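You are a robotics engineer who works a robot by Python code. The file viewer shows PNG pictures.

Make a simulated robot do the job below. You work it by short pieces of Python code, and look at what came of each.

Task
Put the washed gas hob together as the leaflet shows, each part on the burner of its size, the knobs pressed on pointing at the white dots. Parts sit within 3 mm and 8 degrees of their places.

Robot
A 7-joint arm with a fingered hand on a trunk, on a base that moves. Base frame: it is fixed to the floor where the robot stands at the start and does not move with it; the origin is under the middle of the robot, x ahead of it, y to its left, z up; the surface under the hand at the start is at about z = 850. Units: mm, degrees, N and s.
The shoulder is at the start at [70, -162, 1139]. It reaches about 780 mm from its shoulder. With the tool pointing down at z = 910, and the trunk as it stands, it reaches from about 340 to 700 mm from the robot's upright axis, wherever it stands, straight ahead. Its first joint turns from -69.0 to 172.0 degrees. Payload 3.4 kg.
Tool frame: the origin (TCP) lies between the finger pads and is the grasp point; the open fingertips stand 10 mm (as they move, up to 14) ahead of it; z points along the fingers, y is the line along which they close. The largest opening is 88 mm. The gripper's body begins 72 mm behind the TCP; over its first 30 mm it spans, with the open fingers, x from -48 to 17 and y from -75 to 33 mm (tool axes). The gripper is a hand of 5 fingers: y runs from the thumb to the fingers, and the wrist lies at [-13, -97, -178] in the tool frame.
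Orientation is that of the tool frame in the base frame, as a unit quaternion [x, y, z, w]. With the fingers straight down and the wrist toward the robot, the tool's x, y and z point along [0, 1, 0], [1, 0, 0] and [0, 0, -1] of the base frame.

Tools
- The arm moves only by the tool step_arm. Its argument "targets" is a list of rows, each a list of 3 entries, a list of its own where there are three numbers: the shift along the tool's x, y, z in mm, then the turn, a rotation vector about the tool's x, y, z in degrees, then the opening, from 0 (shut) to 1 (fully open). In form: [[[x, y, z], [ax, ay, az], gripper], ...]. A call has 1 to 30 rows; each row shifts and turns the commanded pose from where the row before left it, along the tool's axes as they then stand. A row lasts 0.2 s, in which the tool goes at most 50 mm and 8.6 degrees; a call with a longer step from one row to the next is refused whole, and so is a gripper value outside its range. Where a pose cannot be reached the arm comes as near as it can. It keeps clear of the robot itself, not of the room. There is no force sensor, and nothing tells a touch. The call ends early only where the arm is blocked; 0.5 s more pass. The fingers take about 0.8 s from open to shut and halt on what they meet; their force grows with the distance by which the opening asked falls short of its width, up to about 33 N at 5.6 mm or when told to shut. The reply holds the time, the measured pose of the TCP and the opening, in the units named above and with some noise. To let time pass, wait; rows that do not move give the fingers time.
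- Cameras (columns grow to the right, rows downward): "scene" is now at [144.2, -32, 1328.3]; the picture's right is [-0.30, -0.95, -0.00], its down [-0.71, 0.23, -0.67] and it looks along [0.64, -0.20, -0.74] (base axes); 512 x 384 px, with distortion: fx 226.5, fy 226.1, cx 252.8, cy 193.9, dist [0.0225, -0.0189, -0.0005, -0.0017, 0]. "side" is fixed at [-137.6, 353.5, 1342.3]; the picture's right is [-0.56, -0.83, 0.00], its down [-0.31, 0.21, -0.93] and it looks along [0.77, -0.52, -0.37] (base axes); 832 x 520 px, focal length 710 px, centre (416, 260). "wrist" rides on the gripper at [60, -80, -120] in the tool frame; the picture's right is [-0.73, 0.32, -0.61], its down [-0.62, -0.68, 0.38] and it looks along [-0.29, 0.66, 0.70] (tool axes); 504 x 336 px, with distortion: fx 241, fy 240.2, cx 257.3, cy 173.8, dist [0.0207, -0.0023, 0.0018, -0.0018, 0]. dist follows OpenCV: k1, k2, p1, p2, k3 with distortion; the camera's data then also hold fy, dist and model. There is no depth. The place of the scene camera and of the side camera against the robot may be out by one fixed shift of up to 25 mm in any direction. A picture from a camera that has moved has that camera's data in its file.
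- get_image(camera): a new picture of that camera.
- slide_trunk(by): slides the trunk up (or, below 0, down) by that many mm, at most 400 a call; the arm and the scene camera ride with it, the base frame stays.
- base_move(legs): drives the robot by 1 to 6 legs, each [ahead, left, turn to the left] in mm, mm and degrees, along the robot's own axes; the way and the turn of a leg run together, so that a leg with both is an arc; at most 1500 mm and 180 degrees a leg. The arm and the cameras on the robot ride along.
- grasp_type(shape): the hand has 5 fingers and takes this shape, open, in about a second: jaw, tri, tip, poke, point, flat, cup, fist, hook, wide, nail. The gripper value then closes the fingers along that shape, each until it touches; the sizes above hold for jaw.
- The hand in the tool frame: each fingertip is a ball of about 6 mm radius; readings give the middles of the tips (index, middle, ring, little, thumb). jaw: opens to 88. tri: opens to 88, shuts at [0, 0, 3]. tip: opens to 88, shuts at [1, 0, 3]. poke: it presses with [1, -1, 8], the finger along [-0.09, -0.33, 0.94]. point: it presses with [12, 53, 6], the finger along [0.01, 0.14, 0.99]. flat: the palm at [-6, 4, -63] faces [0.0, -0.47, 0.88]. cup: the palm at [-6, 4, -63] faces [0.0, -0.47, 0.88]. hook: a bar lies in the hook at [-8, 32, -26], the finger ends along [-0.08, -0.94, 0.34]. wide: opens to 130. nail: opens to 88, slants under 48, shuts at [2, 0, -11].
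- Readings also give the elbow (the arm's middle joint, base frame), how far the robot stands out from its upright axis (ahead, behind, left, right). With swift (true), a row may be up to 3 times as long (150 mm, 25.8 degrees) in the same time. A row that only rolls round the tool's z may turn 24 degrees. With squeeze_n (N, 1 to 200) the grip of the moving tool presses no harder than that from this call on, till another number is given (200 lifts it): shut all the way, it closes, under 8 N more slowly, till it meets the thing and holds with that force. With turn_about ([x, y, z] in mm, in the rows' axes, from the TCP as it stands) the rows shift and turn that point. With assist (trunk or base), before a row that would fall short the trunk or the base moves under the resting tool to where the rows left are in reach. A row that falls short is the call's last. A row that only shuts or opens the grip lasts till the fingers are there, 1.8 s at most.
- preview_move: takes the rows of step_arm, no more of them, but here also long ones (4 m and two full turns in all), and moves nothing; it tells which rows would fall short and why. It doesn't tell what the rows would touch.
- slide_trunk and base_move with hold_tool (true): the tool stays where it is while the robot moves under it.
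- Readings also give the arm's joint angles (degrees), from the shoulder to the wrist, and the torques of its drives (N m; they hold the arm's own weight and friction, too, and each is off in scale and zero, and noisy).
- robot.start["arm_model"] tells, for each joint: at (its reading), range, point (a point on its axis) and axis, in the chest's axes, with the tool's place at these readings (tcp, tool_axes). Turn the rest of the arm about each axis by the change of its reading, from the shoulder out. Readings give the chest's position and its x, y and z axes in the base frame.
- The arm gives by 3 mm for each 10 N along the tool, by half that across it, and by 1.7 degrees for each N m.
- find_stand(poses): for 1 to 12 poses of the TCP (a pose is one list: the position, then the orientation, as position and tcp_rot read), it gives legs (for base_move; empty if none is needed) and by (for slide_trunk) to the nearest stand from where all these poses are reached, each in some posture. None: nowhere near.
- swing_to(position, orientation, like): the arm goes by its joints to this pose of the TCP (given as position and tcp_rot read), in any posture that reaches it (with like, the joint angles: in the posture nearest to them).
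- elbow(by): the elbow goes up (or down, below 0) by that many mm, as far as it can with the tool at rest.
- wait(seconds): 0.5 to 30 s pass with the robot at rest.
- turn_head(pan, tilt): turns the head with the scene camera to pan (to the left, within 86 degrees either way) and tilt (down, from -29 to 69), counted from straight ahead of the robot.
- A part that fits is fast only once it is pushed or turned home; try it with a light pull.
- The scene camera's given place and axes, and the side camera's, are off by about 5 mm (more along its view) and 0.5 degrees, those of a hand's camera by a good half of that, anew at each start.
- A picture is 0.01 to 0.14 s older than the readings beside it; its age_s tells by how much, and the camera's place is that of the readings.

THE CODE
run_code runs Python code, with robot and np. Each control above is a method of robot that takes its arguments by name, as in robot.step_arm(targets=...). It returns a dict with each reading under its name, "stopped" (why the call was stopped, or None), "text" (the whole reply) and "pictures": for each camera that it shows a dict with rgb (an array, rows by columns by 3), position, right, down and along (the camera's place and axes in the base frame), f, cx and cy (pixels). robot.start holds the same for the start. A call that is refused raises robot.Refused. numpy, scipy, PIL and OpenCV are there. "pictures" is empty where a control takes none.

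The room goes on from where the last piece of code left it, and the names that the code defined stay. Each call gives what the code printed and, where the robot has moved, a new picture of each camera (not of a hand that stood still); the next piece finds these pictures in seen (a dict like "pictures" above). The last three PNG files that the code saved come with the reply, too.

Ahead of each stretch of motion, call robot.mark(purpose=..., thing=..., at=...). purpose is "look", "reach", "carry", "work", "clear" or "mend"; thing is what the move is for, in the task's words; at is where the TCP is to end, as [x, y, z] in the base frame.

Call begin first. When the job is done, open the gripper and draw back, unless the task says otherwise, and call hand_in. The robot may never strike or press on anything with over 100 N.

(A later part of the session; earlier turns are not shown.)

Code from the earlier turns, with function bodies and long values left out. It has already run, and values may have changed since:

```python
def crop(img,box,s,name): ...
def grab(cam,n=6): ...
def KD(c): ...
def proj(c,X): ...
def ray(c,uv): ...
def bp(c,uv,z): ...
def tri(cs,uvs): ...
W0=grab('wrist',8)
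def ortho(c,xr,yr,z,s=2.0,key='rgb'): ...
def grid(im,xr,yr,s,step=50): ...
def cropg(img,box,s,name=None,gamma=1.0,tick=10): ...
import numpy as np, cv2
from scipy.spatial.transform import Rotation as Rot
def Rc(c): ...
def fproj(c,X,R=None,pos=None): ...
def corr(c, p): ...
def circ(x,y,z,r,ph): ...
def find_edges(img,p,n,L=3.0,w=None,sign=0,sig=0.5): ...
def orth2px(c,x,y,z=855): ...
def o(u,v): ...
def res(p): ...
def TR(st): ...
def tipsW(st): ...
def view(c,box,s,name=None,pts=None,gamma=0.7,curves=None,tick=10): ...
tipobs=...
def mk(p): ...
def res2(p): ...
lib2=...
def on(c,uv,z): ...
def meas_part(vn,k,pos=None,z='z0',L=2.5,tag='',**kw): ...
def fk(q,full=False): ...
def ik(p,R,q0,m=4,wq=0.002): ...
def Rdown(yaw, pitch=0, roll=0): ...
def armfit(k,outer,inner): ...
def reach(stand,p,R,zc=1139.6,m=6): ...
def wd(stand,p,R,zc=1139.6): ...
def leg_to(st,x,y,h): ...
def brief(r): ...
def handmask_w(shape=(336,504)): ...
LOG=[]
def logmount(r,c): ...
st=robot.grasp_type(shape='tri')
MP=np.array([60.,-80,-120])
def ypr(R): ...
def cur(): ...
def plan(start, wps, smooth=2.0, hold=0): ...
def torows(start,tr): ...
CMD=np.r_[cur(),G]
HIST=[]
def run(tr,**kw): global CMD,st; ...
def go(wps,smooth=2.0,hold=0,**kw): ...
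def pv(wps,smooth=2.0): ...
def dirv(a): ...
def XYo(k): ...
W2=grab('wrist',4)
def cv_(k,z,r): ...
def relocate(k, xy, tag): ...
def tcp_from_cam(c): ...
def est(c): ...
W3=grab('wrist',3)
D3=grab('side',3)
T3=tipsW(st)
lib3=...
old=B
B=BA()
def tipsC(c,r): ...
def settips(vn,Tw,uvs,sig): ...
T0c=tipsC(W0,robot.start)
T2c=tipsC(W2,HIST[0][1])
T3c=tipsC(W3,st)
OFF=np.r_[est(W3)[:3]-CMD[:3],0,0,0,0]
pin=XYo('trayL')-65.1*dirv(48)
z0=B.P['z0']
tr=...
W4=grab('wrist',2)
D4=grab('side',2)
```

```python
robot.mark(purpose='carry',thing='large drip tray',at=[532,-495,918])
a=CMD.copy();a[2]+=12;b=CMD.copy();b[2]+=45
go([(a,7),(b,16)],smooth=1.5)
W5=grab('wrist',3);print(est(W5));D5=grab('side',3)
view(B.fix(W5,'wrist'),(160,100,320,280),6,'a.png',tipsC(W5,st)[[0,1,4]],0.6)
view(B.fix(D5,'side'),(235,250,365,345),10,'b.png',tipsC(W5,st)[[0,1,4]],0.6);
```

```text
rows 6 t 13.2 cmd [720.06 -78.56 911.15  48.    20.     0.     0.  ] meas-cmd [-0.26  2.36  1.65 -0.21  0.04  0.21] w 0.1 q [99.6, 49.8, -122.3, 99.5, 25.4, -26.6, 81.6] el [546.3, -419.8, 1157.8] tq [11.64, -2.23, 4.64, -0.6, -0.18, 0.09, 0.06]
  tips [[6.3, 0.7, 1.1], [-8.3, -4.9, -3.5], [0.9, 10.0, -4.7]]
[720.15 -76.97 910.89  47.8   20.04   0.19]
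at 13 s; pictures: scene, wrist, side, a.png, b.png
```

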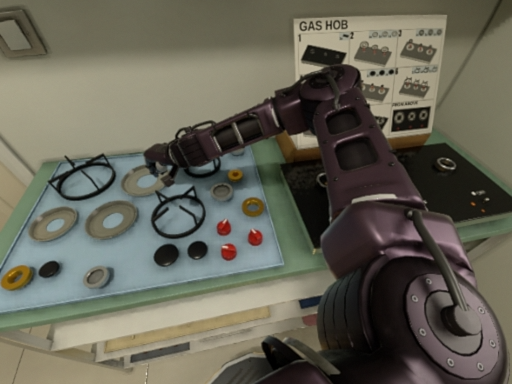

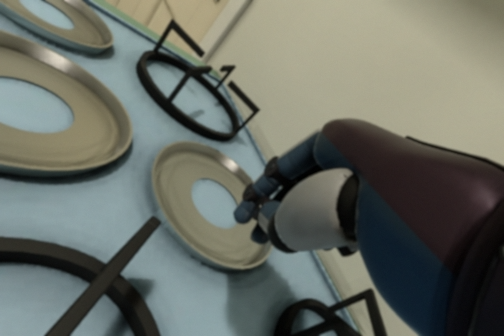

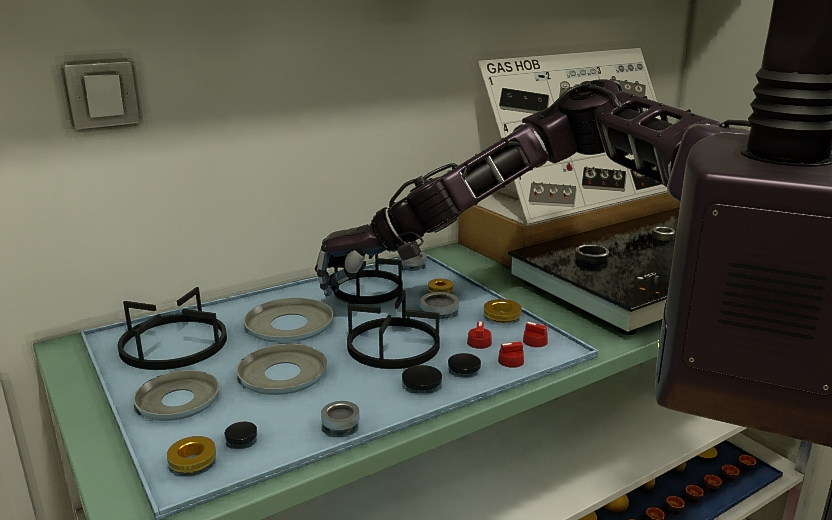

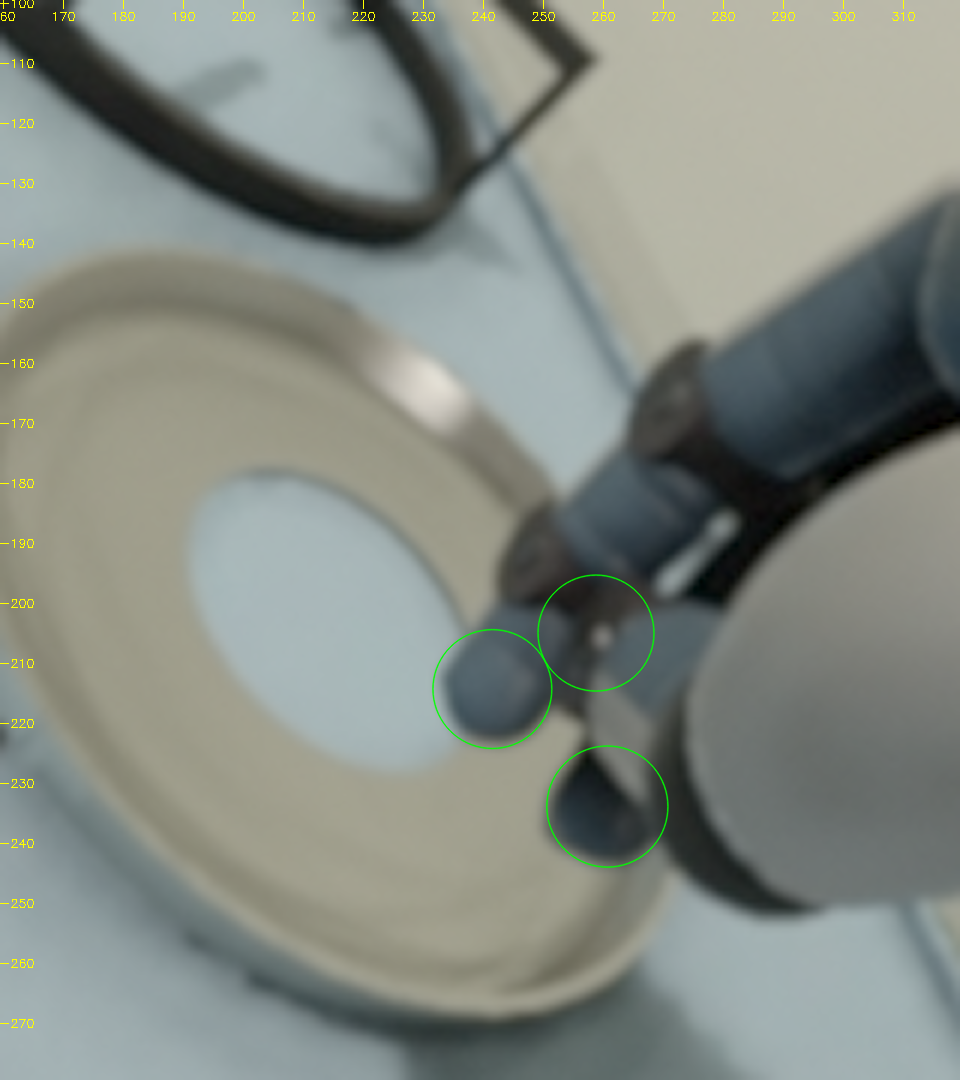

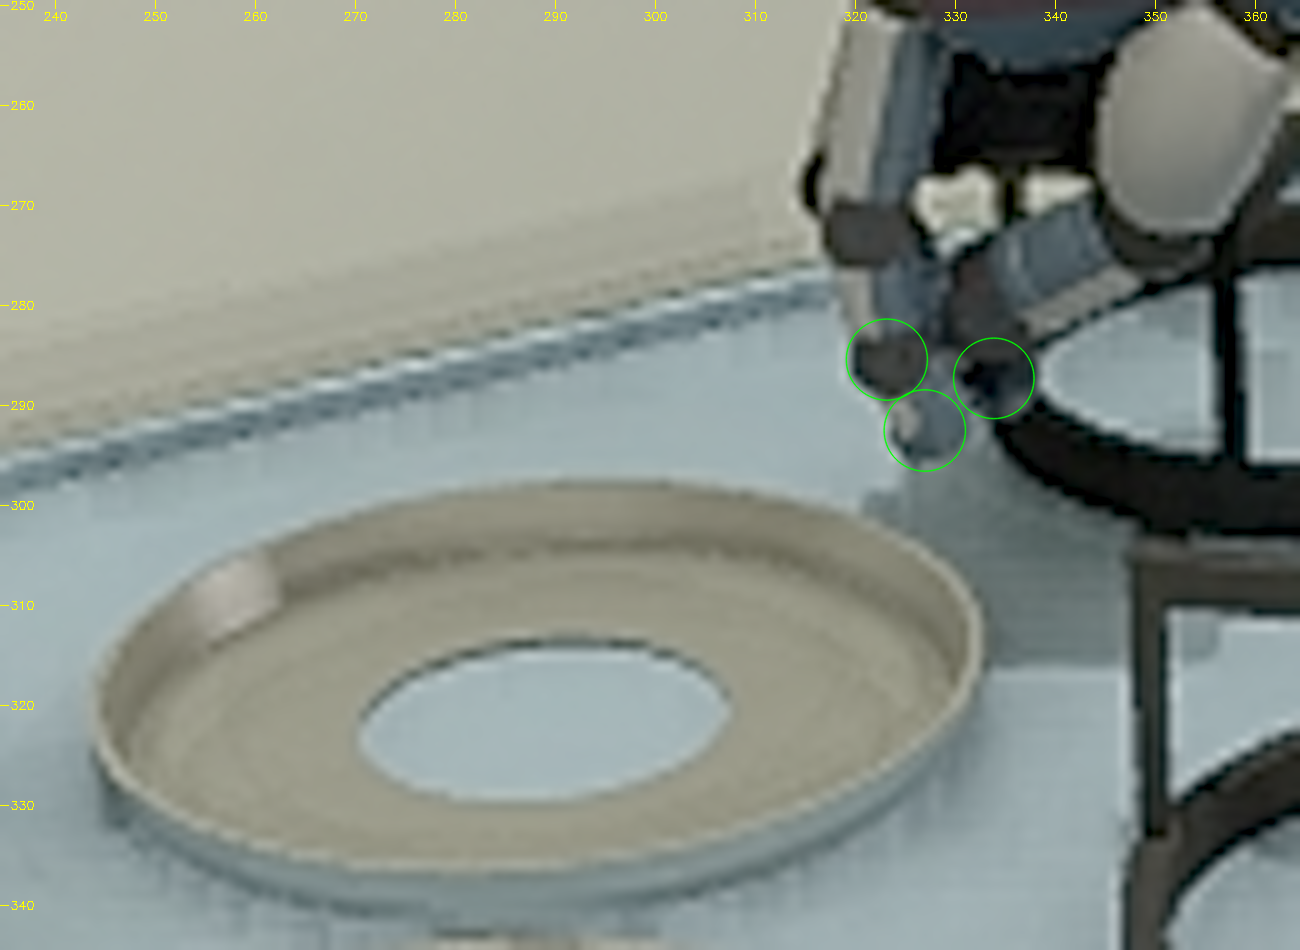

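```python
robot.mark(purpose='mend',thing='large drip tray',at=[759,-27,860])
st=robot.grasp_type(shape='wide');CMD[6]=1.0;print(st['text'])
W6=grab('wrist',3);D6=grab('side',3);print(est(W6))
for n in list(B.P):
    if n.startswith(('vW1','vW2','vW3')): B.pr[n]=(0,0.6 if n[-1] in'012' else 0.08)
B.addview('W5',W5,'wrist',0.6,0.08);B.V['W5']['mask']=B.V['W2']['mask'];B.addview('D5',D5,'side',0.01,0.001)
relocate('trayL',bp(B.cam('W5'),(214,203),856.6)[0][:2],'old2')
for L in(5,3,2,1.5):
    for k in('trayL','supL','trayM','trayS'): meas_part('W5',k,L=L)
    meas_part('D5','trayL',L=min(L,3))
    B.solve(it=3,verbose=False)
B.pp('wrist','z0','trayL.');B.pp('vW')
view(B.fix(W6,'wrist'),(100,60,400,336),4,'a.png',tipsC(W6,st),0.6)
view(B.fix(D6,'side'),(250,220,420,345),7,'b.png',tipsC(W6,st),0.6);
```

```text
time: 14.1
position: [719.7, -76.0, 912.5]
tcp_rot: [0.355, 0.919, 0.163, 0.061]
gripper_width: 123.1
shape: wide
fingertips: [[6.8, 67.9, -9.3], [-8.8, 67.0, -8.7], [-23.7, 62.1, -8.9], [-39.6, 57.4, -24.6], [-0.7, -66.3, -8.9]]
joint angles: [99.6, 49.8, -122.4, 99.4, 25.4, -26.6, 81.6]
joint torques: [12.15, -1.58, 4.81, -0.35, -0.27, 0.02, 0.06]
elbow: [546.3, -419.8, 1157.8]
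trunk travel left (down, up): [-625.0, 315.0]
robot x, y, heading: [108.1, -231.3, 29.8]
stands out: [679.0, 261.0, 261.0, 459.0]
chest position: [107.8, -235.1, 1137.7]
chest axes: [[0.8667, 0.4987, -0.0009], [-0.4987, 0.8667, 0.0019], [0.0017, -0.0012, 1.0]]
head pan, tilt: [-42.0, 48.0]
[720.   -76.7  910.76  47.84  20.03   0.19]
wrist.0=0.75(0.49) wrist.1=0.10(0.52) wrist.2=5.6(0.7) wrist.3=-0.05(0.08) wrist.4=0.05(0.07) wrist.5=-0.13(0.07) z0=856.1(0.5) trayL.x=760.0(0.6) trayL.y=-27.5(0.4) trayL.R=66.7(0.1) trayL.r=27.3(0.1) wrist.f=0.06(0.13)
vW0.0=0.63(0.55) vW0.1=0.08(0.56) vW0.2=-0.43(0.66) vW0.3=-0.04(0.06) vW0.4=-0.07(0.08) vW0.5=-0.03(0.05) vW1.0=-0.23(0.45) vW1.1=-0.15(0.45) vW1.2=0.21(0.47) vW1.3=-0.02(0.05) vW1.4=-0.02(0.06) vW1.5=-0.05(0.05) vW2.0=-0.20(0.36) vW2.1=0.42(0.34) vW2.2=0.76(0.37) vW2.3=-0.02(0.05) vW2.4=0.03(0.06) vW2.5=0.01(0.04) vW3.0=0.24(0.35) vW3.1=-0.59(0.35) vW3.2=0.04(0.38) vW3.3=-0.04(0.05) vW3.4=-0.01(0.06) vW3.5=0.03(0.05) vW5.0=0.20(0.37) vW5.1=0.32(0.35) vW5.2=-0.89(0.38) vW5.3=0.07(0.05) vW5.4=0.02(0.06) vW5.5=0.01(0.05)
at 14 s; pictures: scene, wrist, side, a.png, b.png
```

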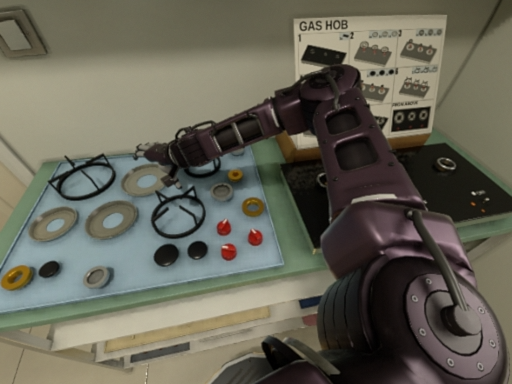

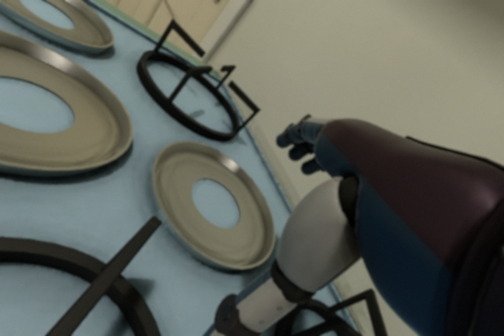

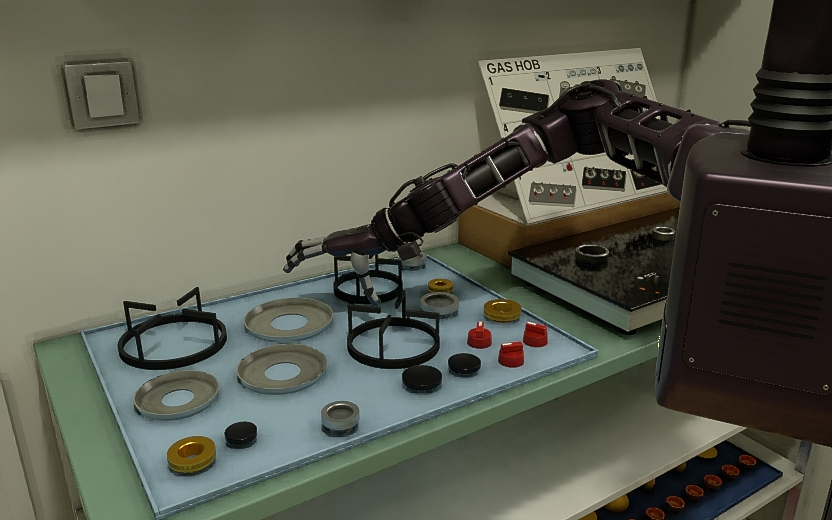

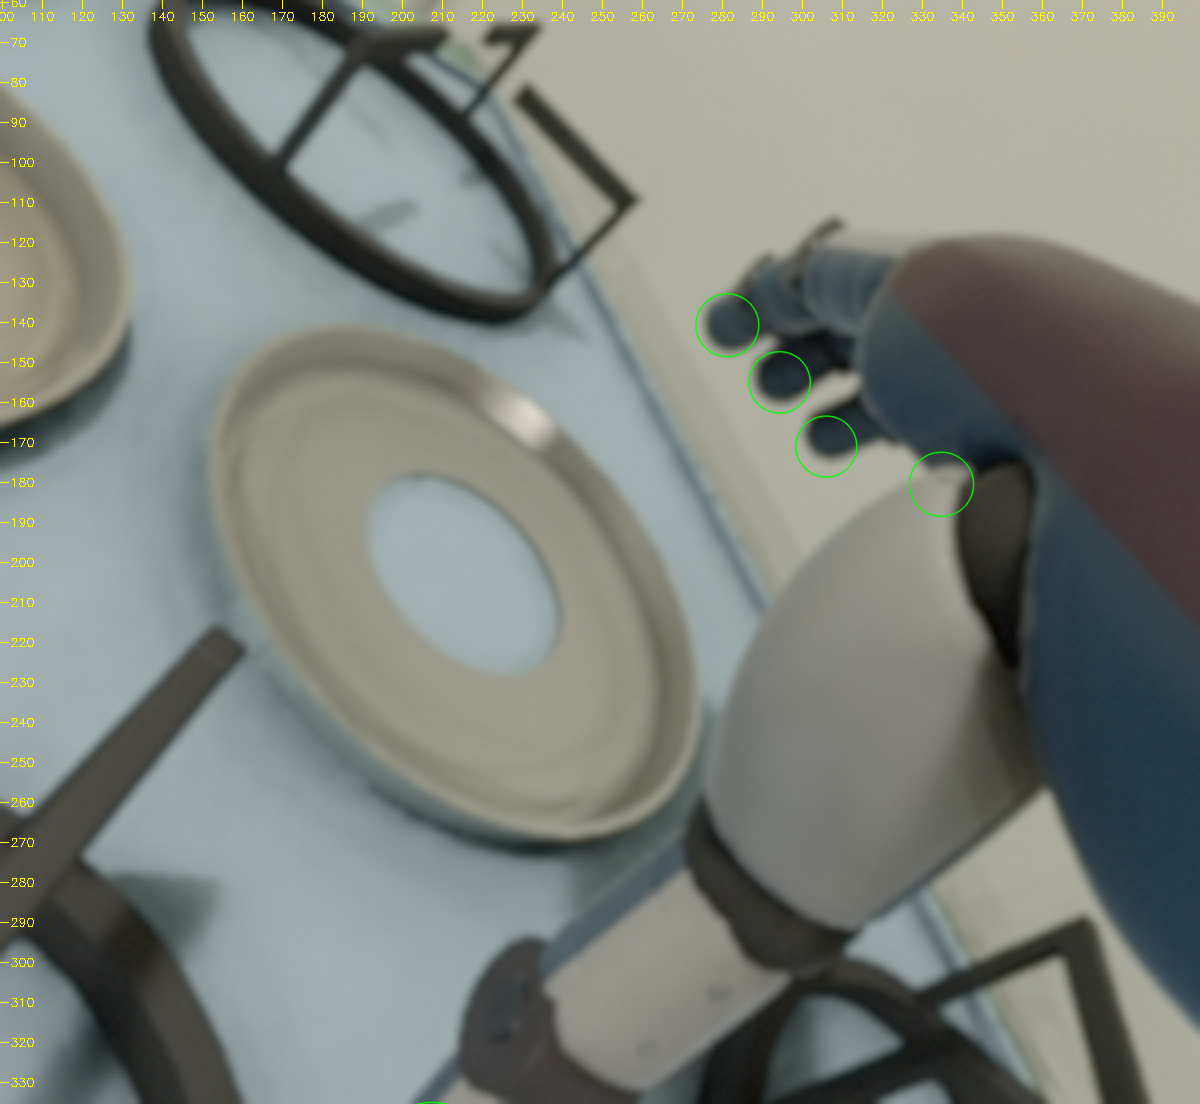

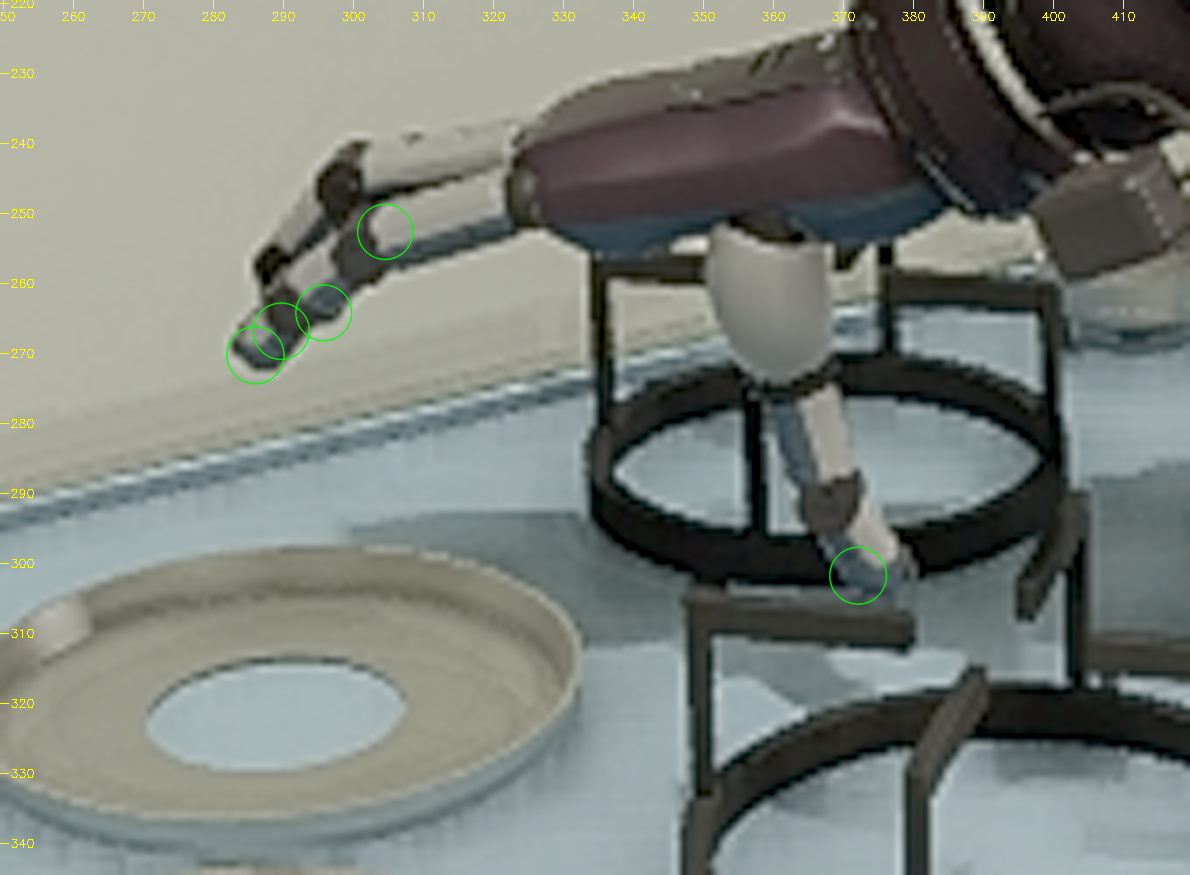

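```python
OFF=np.r_[est(W6)[:3]-CMD[:3],0,0,0,0];print(OFF)
def lat(a):return dirv(a+90)
C=XYo('trayL');tp=C-28*lat(25)
robot.mark(purpose='mend',thing='large drip tray',at=[float(tp[0]),float(tp[1]),856])
go([(np.r_[tp,888,25,0,0,1.0]-OFF,25)],smooth=1.5)
print(st['fingertips'])
W7=grab('wrist',3);D7=grab('side',3);print(est(W7))
view(B.fix(W7,'wrist'),(60,60,400,336),3.5,'a.png',tipsC(W7,st),0.6,[cv_('trayL',1,'.r'),cv_('trayL',10.3,'.R')])
view(B.fix(D7,'side'),(235,220,405,345),7,'b.png',tipsC(W7,st),0.6);
```

```text
[-0.06  1.86 -0.39  0.    0.    0.    0.  ]
rows 6 t 15.8 cmd [771.89 -54.75 888.39  25.     0.     0.     1.  ] meas-cmd [ 1.01  0.55  0.71  0.07 -0.15  0.45] w 129.6 q [98.2, 29.2, -123.3, 69.0, 73.8, -40.7, 60.3] el [553.8, -310.6, 1166.3] tq [14.71, -1.43, 3.78, -1.28, -0.27, 0.14, 0.1]
  tips [[5.2, 70.7, -11.7], [-9.3, 71.0, -11.1], [-0.3, -71.5, -12.9]]
[[5.2, 70.7, -11.7], [-9.3, 71.0, -11.1], [-22.5, 72.2, -15.2], [-39.2, 65.5, -32.5], [-0.3, -71.5, -12.9]]
[772.15 -53.72 887.58  25.02  -0.1    0.37]
at 16 s; pictures: scene, wrist, side, a.png, b.png
```

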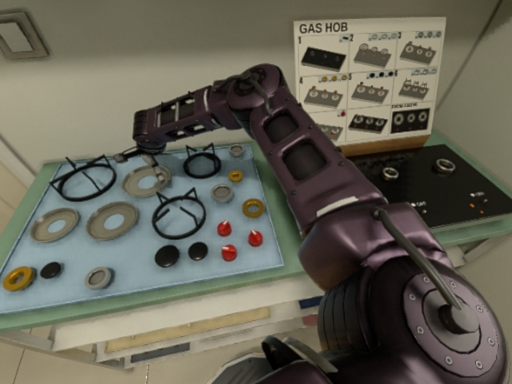

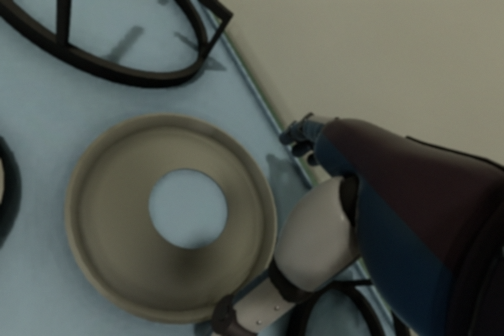

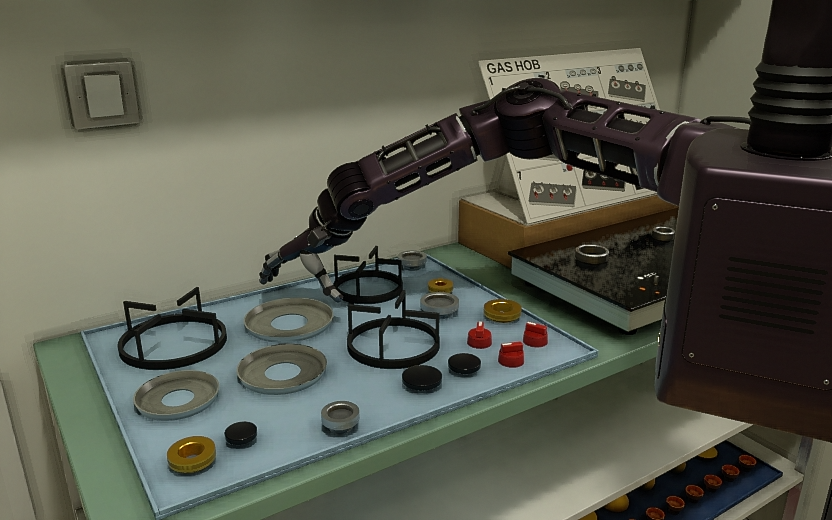

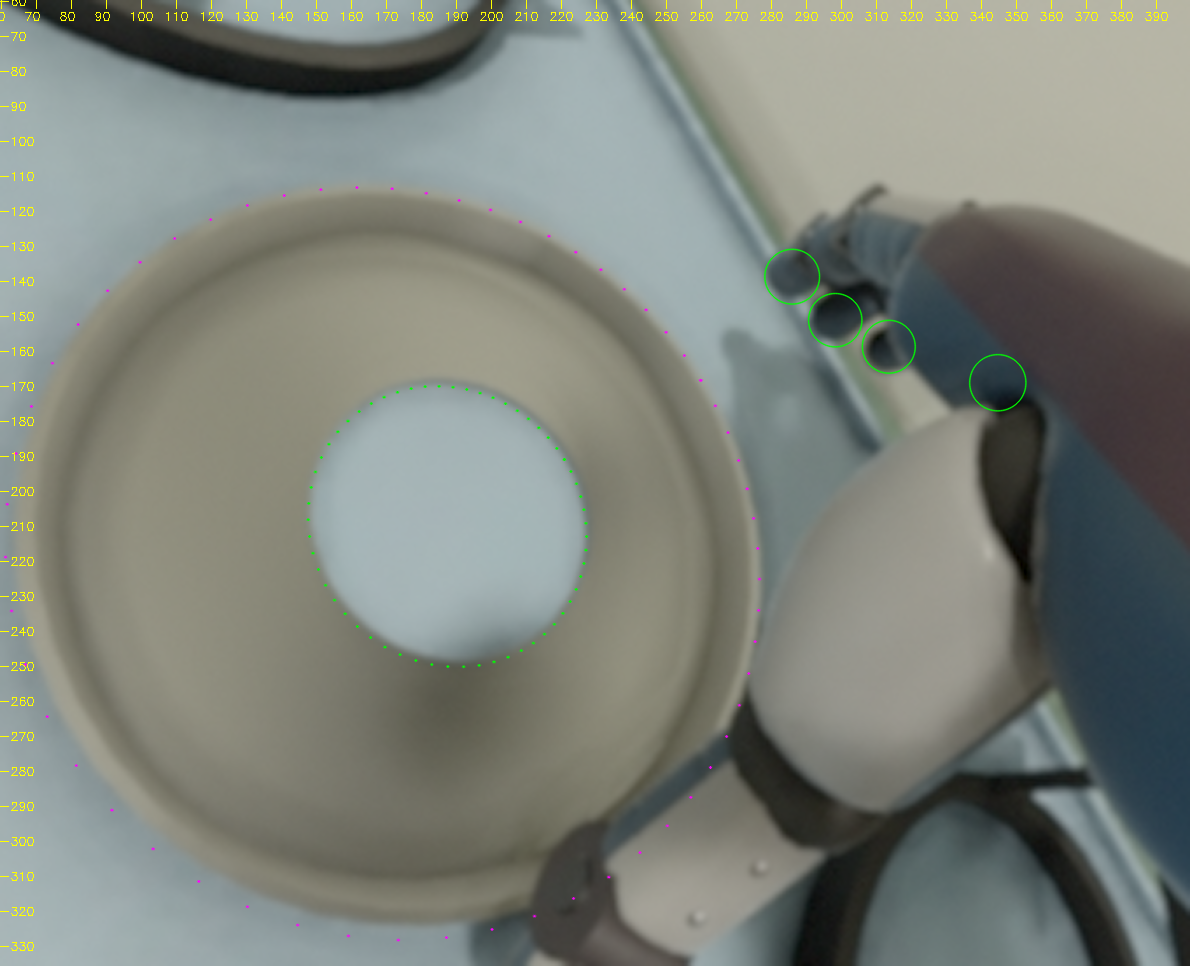

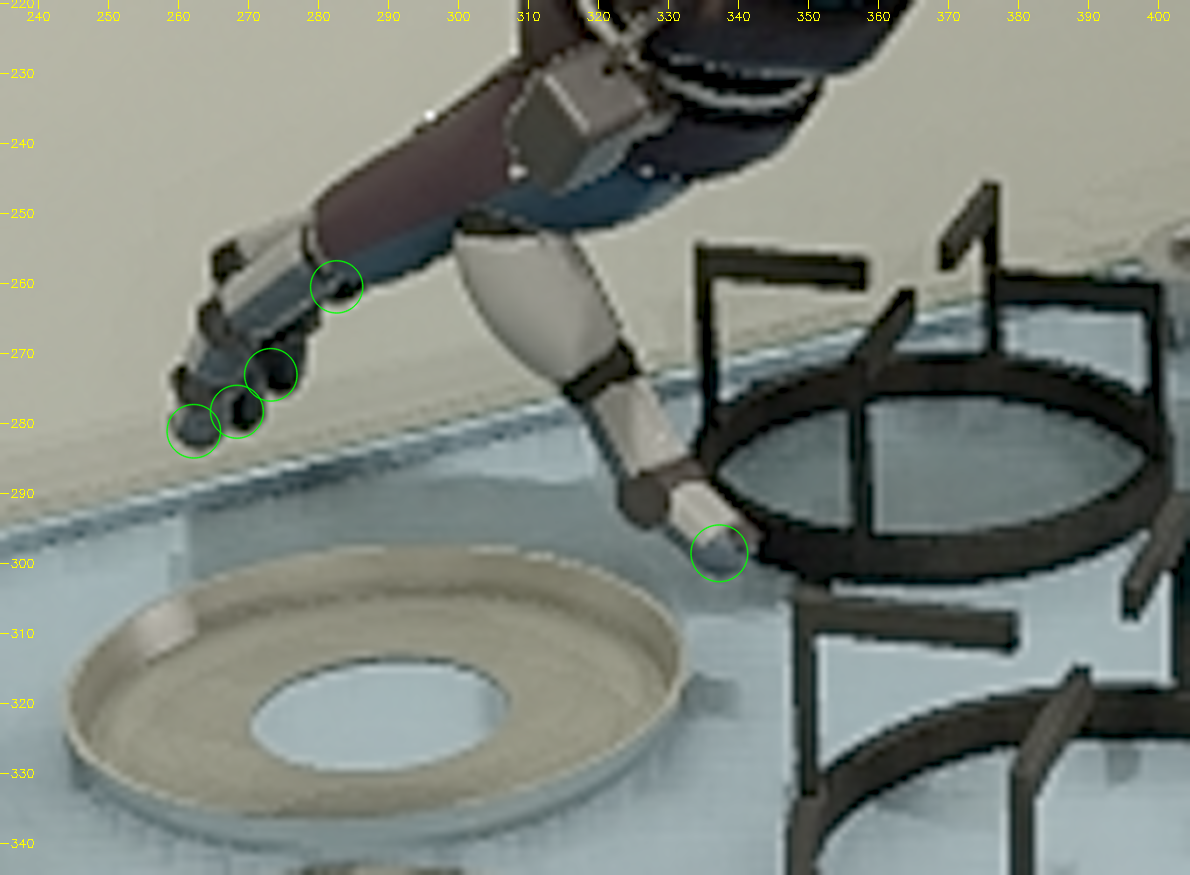

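```python
def wmask(kind):
    m=np.zeros((336,504),np.uint8)
    poly={'wide':[(272,130),(305,105),(504,115),(504,336),(195,336),(205,300),(262,255),(275,200),(300,175)],
          'open':[(252,160),(300,112),(504,115),(504,336),(192,336),(192,295),(255,240),(280,195)],
          'shut':[(228,195),(270,140),(320,112),(504,115),(504,336),(380,336),(350,265),(295,280),(220,265)]}[kind]
    cv2.fillPoly(m,[np.array(poly)],1);return m>0
def addW(vn,c,mask,keys,Ls=(4,2,1.5),solve=True):
    B.addview(vn,c,'wrist',0.6,0.08);B.V[vn]['mask']=wmask(mask) if isinstance(mask,str) else mask
    for L in Ls:
        for k in keys: meas_part(vn,k,L=L)
        B.solve(it=2,verbose=False)
addW('W7',W7,'wide',['trayL','supL','supS'],(6,3,2,1.5))
B.pp('wrist','z0','trayL.','vW7','ht')
C=XYo('trayL');tp=C+5*lat(25)
OFF=np.r_[est(W7)[:3]-CMD[:3],0,0,0,0];OFF[5]=0.3;print(OFF)
robot.mark(purpose='mend',thing='large drip tray',at=[float(tp[0]),float(tp[1]),863])
go([(np.r_[tp,879,25,0.6,0,94/130]-OFF,16)],smooth=1.5,hold=1)
print(st['fingertips'])
W8=grab('wrist',3);D8=grab('side',3);print(est(W8),tp)
addW('W8',W8,'open',['trayL','supL'])
B.pp('wrist','z0','trayL.','vW8','ht')
B.show('W8',(60,60,400,336),3.5,'a.png')
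view(B.fix(D8,'side'),(235,220,405,345),7,'b.png',tipsC(W8,st),0.6);
```

```text
wrist.0=0.85(0.47) wrist.1=0.43(0.48) wrist.2=5.5(0.6) wrist.3=-0.05(0.07) wrist.4=0.03(0.07) wrist.5=-0.12(0.06) z0=855.8(0.5) ht=10.2(0.0) trayL.x=760.4(0.6) trayL.y=-27.5(0.4) trayL.R=66.8(0.1) trayL.r=27.4(0.1) wrist.f=0.12(0.13) vW7.0=-0.04(0.35) vW7.1=0.57(0.37) vW7.2=-0.85(0.35) vW7.3=-0.03(0.06) vW7.4=-0.01(0.07) vW7.5=0.04(0.06)
[ 0.26  1.03 -0.81  0.    0.    0.3   0.  ]
rows 5 t 17.3 cmd [758.05 -23.96 879.81  25.     0.6   -0.3    0.72] meas-cmd [1.95 2.56 0.99 0.06 0.09 0.06] w 96.2 q [96.4, 24.5, -122.6, 67.3, 70.4, -42.0, 65.3] el [553.6, -284.6, 1158.2] tq [15.09, -0.5, 3.68, -1.41, -0.17, 0.17, 0.06]
  tips [[4.4, 49.8, 0.7], [-9.1, 52.8, 0.5], [0.3, -51.8, 0.1]]
[[4.4, 49.8, 0.7], [-9.1, 52.8, 0.5], [-23.5, 53.5, -1.4], [-37.2, 51.4, -18.1], [0.3, -51.8, 0.1]]
[759.21 -23.09 879.65  25.09   0.62  -0.17] [758.31 -22.93]
wrist.0=0.73(0.45) wrist.1=0.50(0.46) wrist.2=5.6(0.6) wrist.3=-0.07(0.07) wrist.4=0.05(0.06) wrist.5=-0.11(0.06) z0=855.6(0.5) ht=10.2(0.0) trayL.x=760.6(0.6) trayL.y=-27.5(0.4) trayL.R=66.8(0.1) trayL.r=27.4(0.1) wrist.f=0.08(0.13) vW8.0=-0.50(0.33) vW8.1=0.28(0.33) vW8.2=-0.36(0.33) vW8.3=-0.04(0.06) vW8.4=0.02(0.07) vW8.5=0.05(0.05)
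at 17 s; pictures: scene, wrist, side, a.png, b.png
```

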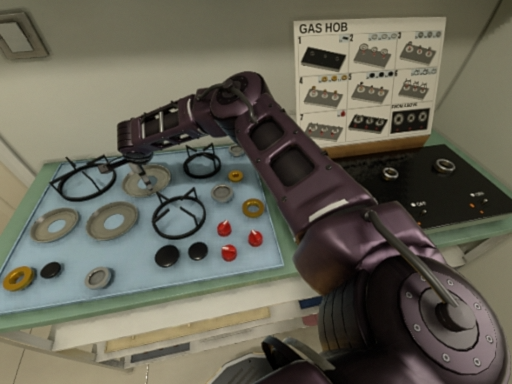

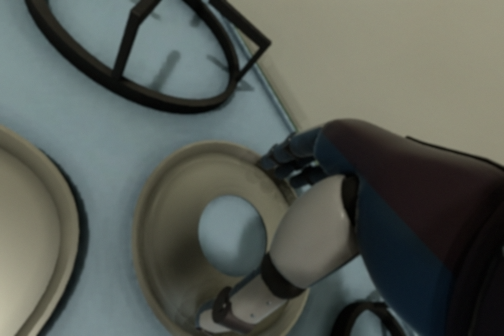

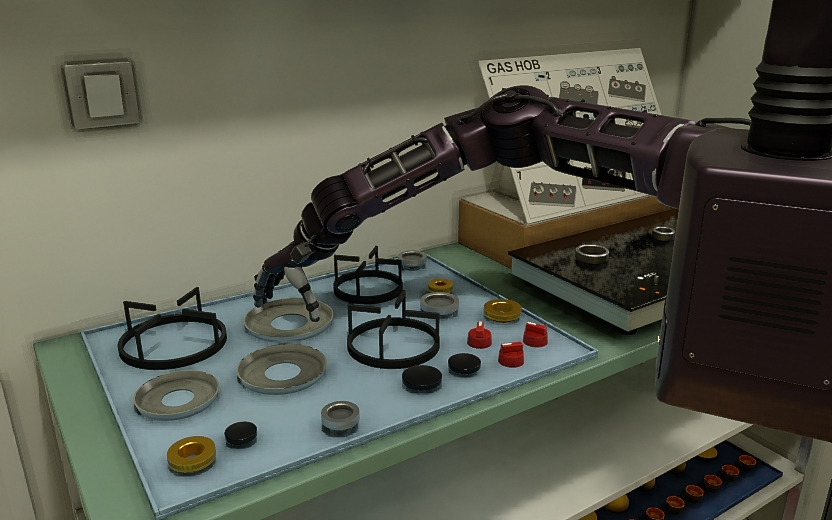

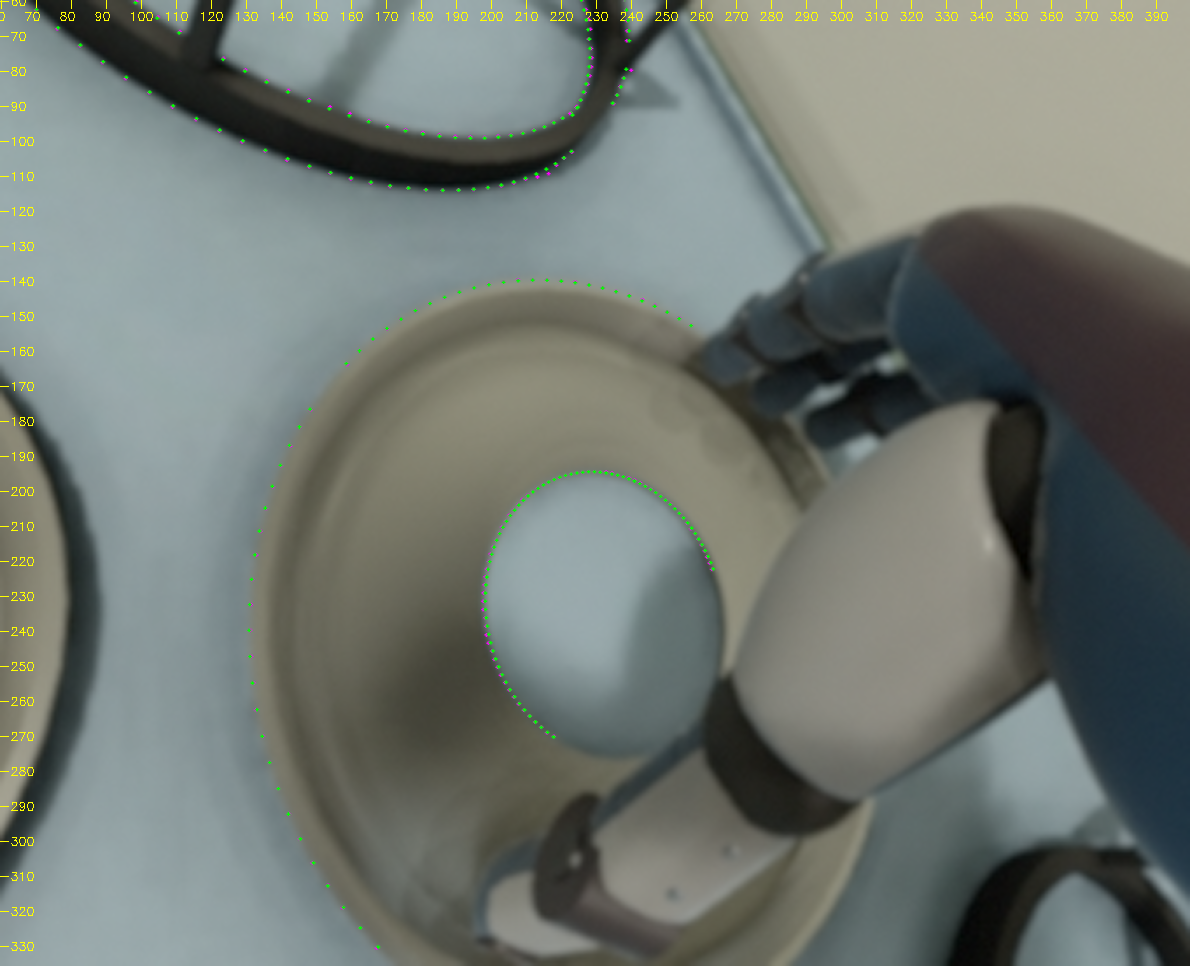

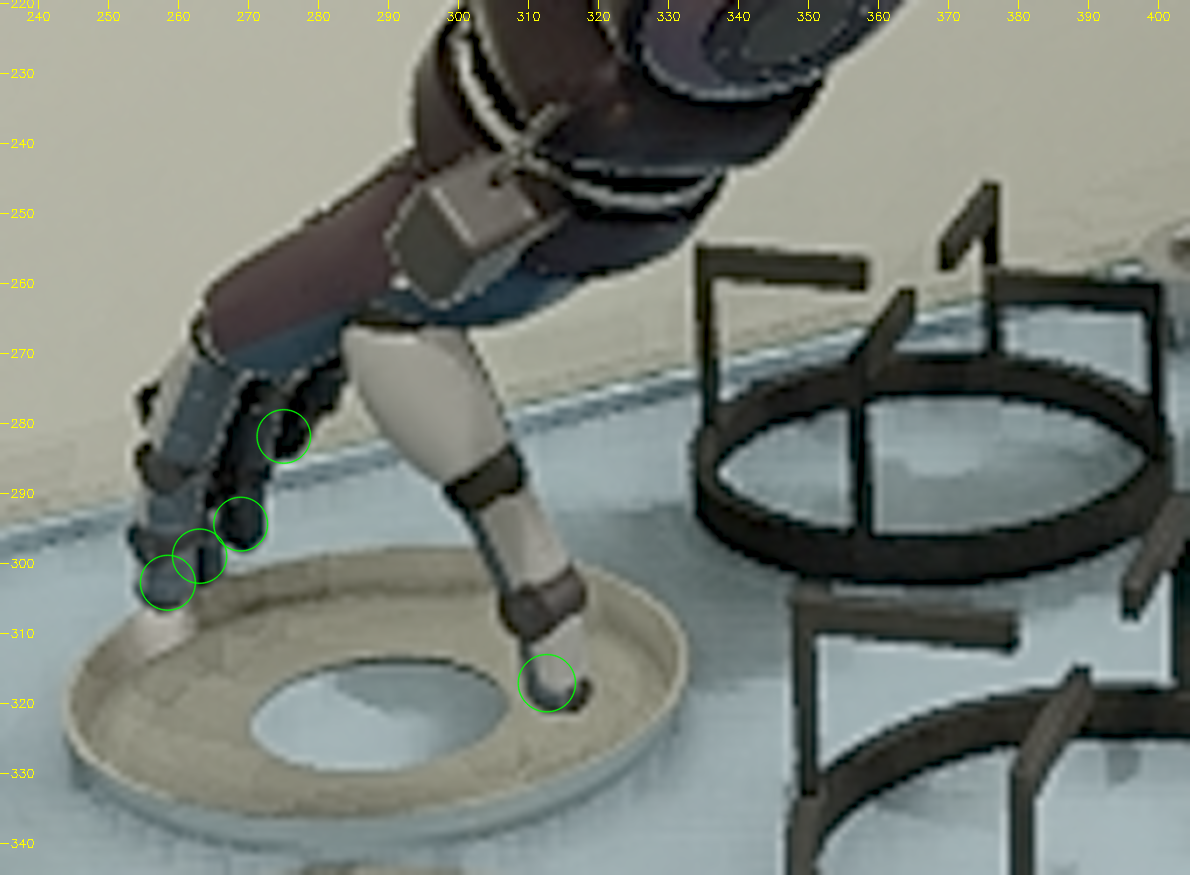

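```python
def estB(vn):
    # TCP pose with the view's own correction from the fit
    v=B.V[vn];c=corr(v['c'],[B.P[f'v{vn}.{i}'] for i in range(6)]);return est(c)
OFF=np.r_[estB('W8')-CMD[:6],0];print(OFF);OFF[3:5]=0
C=XYo('trayL');tp=C+7*lat(25);z0=B.P['z0']
def P7(xy,z,yaw,g,pitch=0.,roll=0.):return np.r_[xy,z,yaw,pitch,roll,g]
t1=plan(CMD,[(P7(tp,z0+7.6,25,94/130,.3)-OFF,8)],1.2)
t2=np.array([P7(tp,z0+6.8,25,99/130,.3),P7(tp,z0+5.8,25,105/130,.3),P7(tp,z0+5.3,25,112/130,.3),P7(tp,z0+5.3,25,112/130,.3)])-OFF
run(np.r_[t1,t2]);print(st['fingertips'])
W9=grab('wrist',2);D9=grab('side',2);print(est(W9),tp)
view(B.fix(W9,'wrist'),(120,110,340,336),4.5,'a.png',tipsC(W9,st),0.6,[cv_('trayL',1,'.r'),cv_('trayL',10.3,'.R')])
view(B.fix(D9,'side'),(235,270,345,345),10,'b.png',tipsC(W9,st),0.6,[cv_('trayL',1,'.r'),cv_('trayL',10.3,'.R')]);
```

```text
[ 0.46  0.79 -0.35  0.02  0.02  0.14  0.  ]
rows 8 t 19.8 cmd [757.22 -21.95 861.3   25.     0.3   -0.14   0.86] meas-cmd [-1.32  1.05  4.9   0.16 -0.4   0.08] w 107.9 q [94.3, 23.7, -122.1, 65.1, 70.7, -41.3, 64.4] el [552.5, -279.6, 1150.0] tq [13.65, -1.18, 2.74, -0.94, -0.21, 0.15, 0.1]
  tips [[4.6, 50.9, -1.6], [-10.6, 55.4, -2.5], [-0.6, -42.8, 1.9]]
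[[4.6, 50.9, -1.6], [-10.6, 55.4, -2.5], [-23.2, 61.5, -7.5], [-37.0, 58.4, -24.2], [-0.6, -42.8, 1.9]]
[758.49 -21.17 863.37  25.09   0.69  -0.04] [757.68 -21.16]
at 20 s; pictures: scene, wrist, side, a.png, b.png
```

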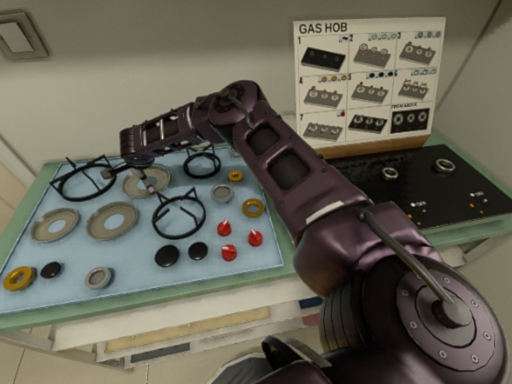

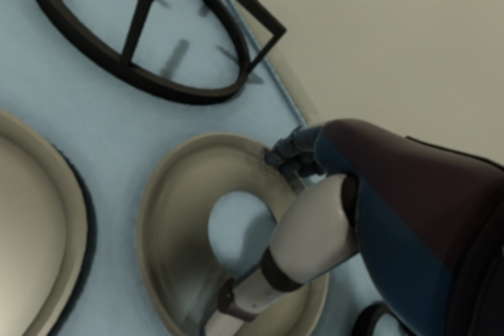

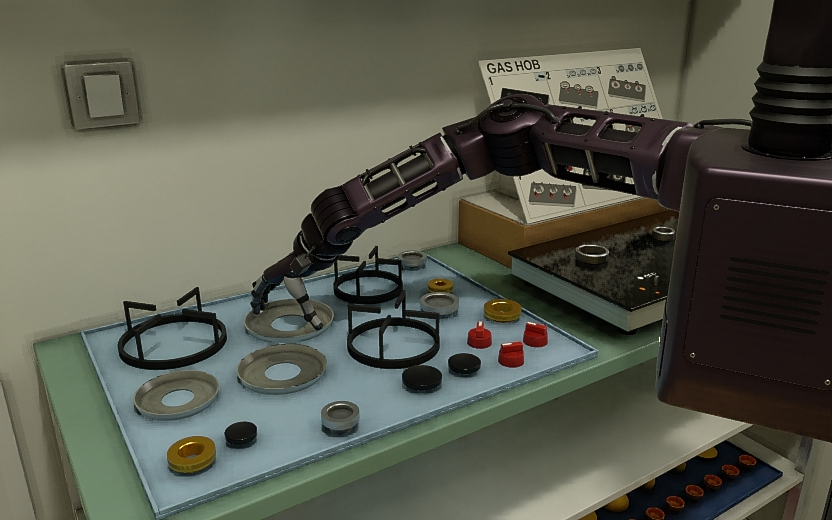

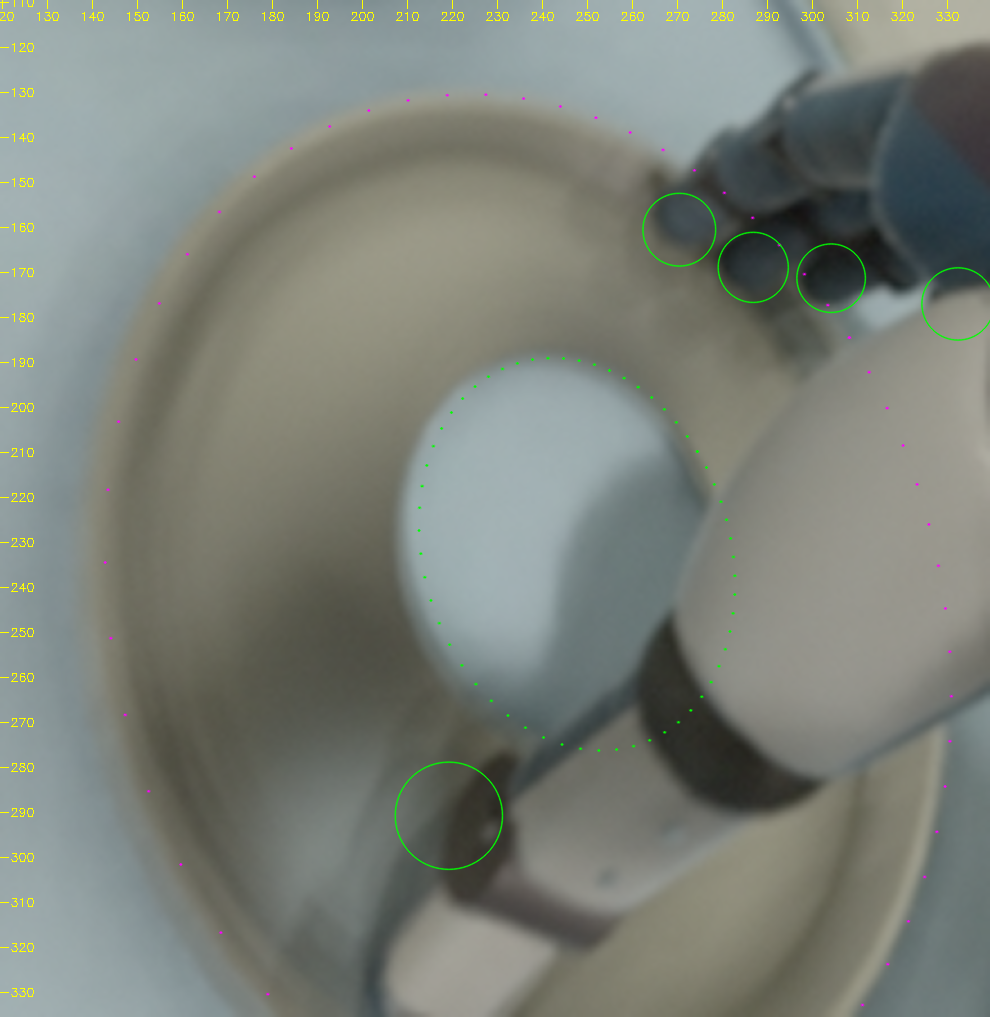

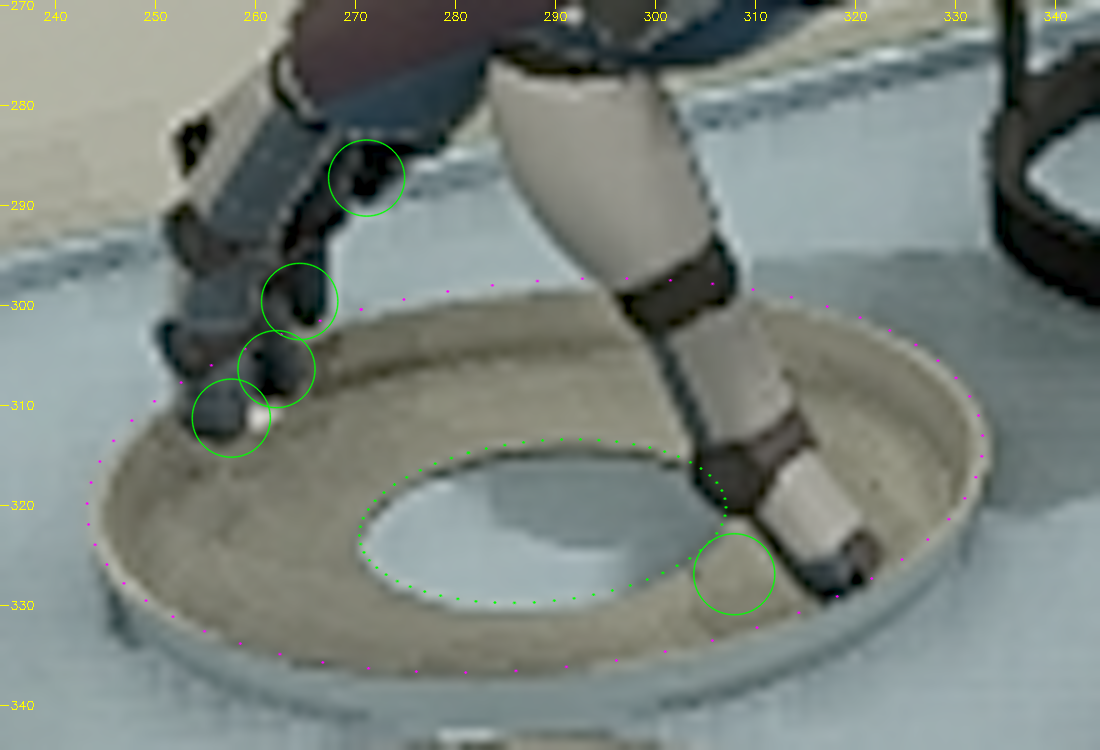

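```python
W9=grab('wrist',4);D9=grab('side',4)
B.addview('W9',W9,'wrist',0.6,0.08);B.V['W9']['mask']=wmask('open');B.addview('D9',D9,'side',0.01,0.001)
relocate('trayL',XYo('trayL')-3*dirv(0),'old3')
for L in(5,3,2,1.5):
    for k in('trayL','supL','trayM'): meas_part('W9',k,L=L)
    meas_part('D9','trayL',L=min(L,3))
    B.solve(it=2,verbose=False)
B.pp('z0','trayL.','vW9');e=estB('W9');print(e)
p9,R9=e[:3],Rdown(*e[3:6])
print('tray centre in tool',R9.T@(np.r_[XYo('trayL'),B.P['z0']]-p9))
def onplane(c,uv,p,n):
    d=ray(c,uv)[0];return c['position']+d*((p-c['position'])@n)/(d@n)
for nm,uv,x in(('thumb',(316.5,324.8),0),('thumb knuckle',(309,316.5),0),('index',(256.3,310.3),4.6)):
    X=onplane(B.cam('D9'),uv,p9+R9[:,0]*x,R9[:,0]);print(nm,R9.T@(X-p9),X[2]-B.P['z0'])
X,_=tri([B.cam('D9'),B.cam('W9')],[(256.3,310.3),(271.5,158.5)]);print(R9.T@(X-p9),X[2]-B.P['z0'],_)
view(B.cam('D9'),(240,285,340,345),13,'a.png',None,0.55)
view(B.cam('W9'),(240,115,340,205),10,'b.png',None,0.45);
```

```text
z0=855.6(0.5) trayL.x=757.8(0.5) trayL.y=-26.7(0.4) trayL.R=66.8(0.1) trayL.r=27.5(0.1) vW9.0=-0.15(0.30) vW9.1=-0.13(0.30) vW9.2=-0.35(0.30) vW9.3=-0.02(0.05) vW9.4=0.00(0.06) vW9.5=0.03(0.05)
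[758.39 -20.98 864.21  25.08   0.83  -0.03]
tray centre in tool [-4.96 -3.11  8.57]
thumb [ -0.   -59.91  -5.95] 13.690912819659161
thumb knuckle [  0.   -46.58 -15.96] 23.89159085758979
index [ 4.6  53.34 -1.81] 11.193022155606968
[ 4.58 53.3  -1.76] 11.138331363886095 [array([0., 0.]), array([ 0. , -0.1])]
at 20 s; pictures: a.png, b.png
```

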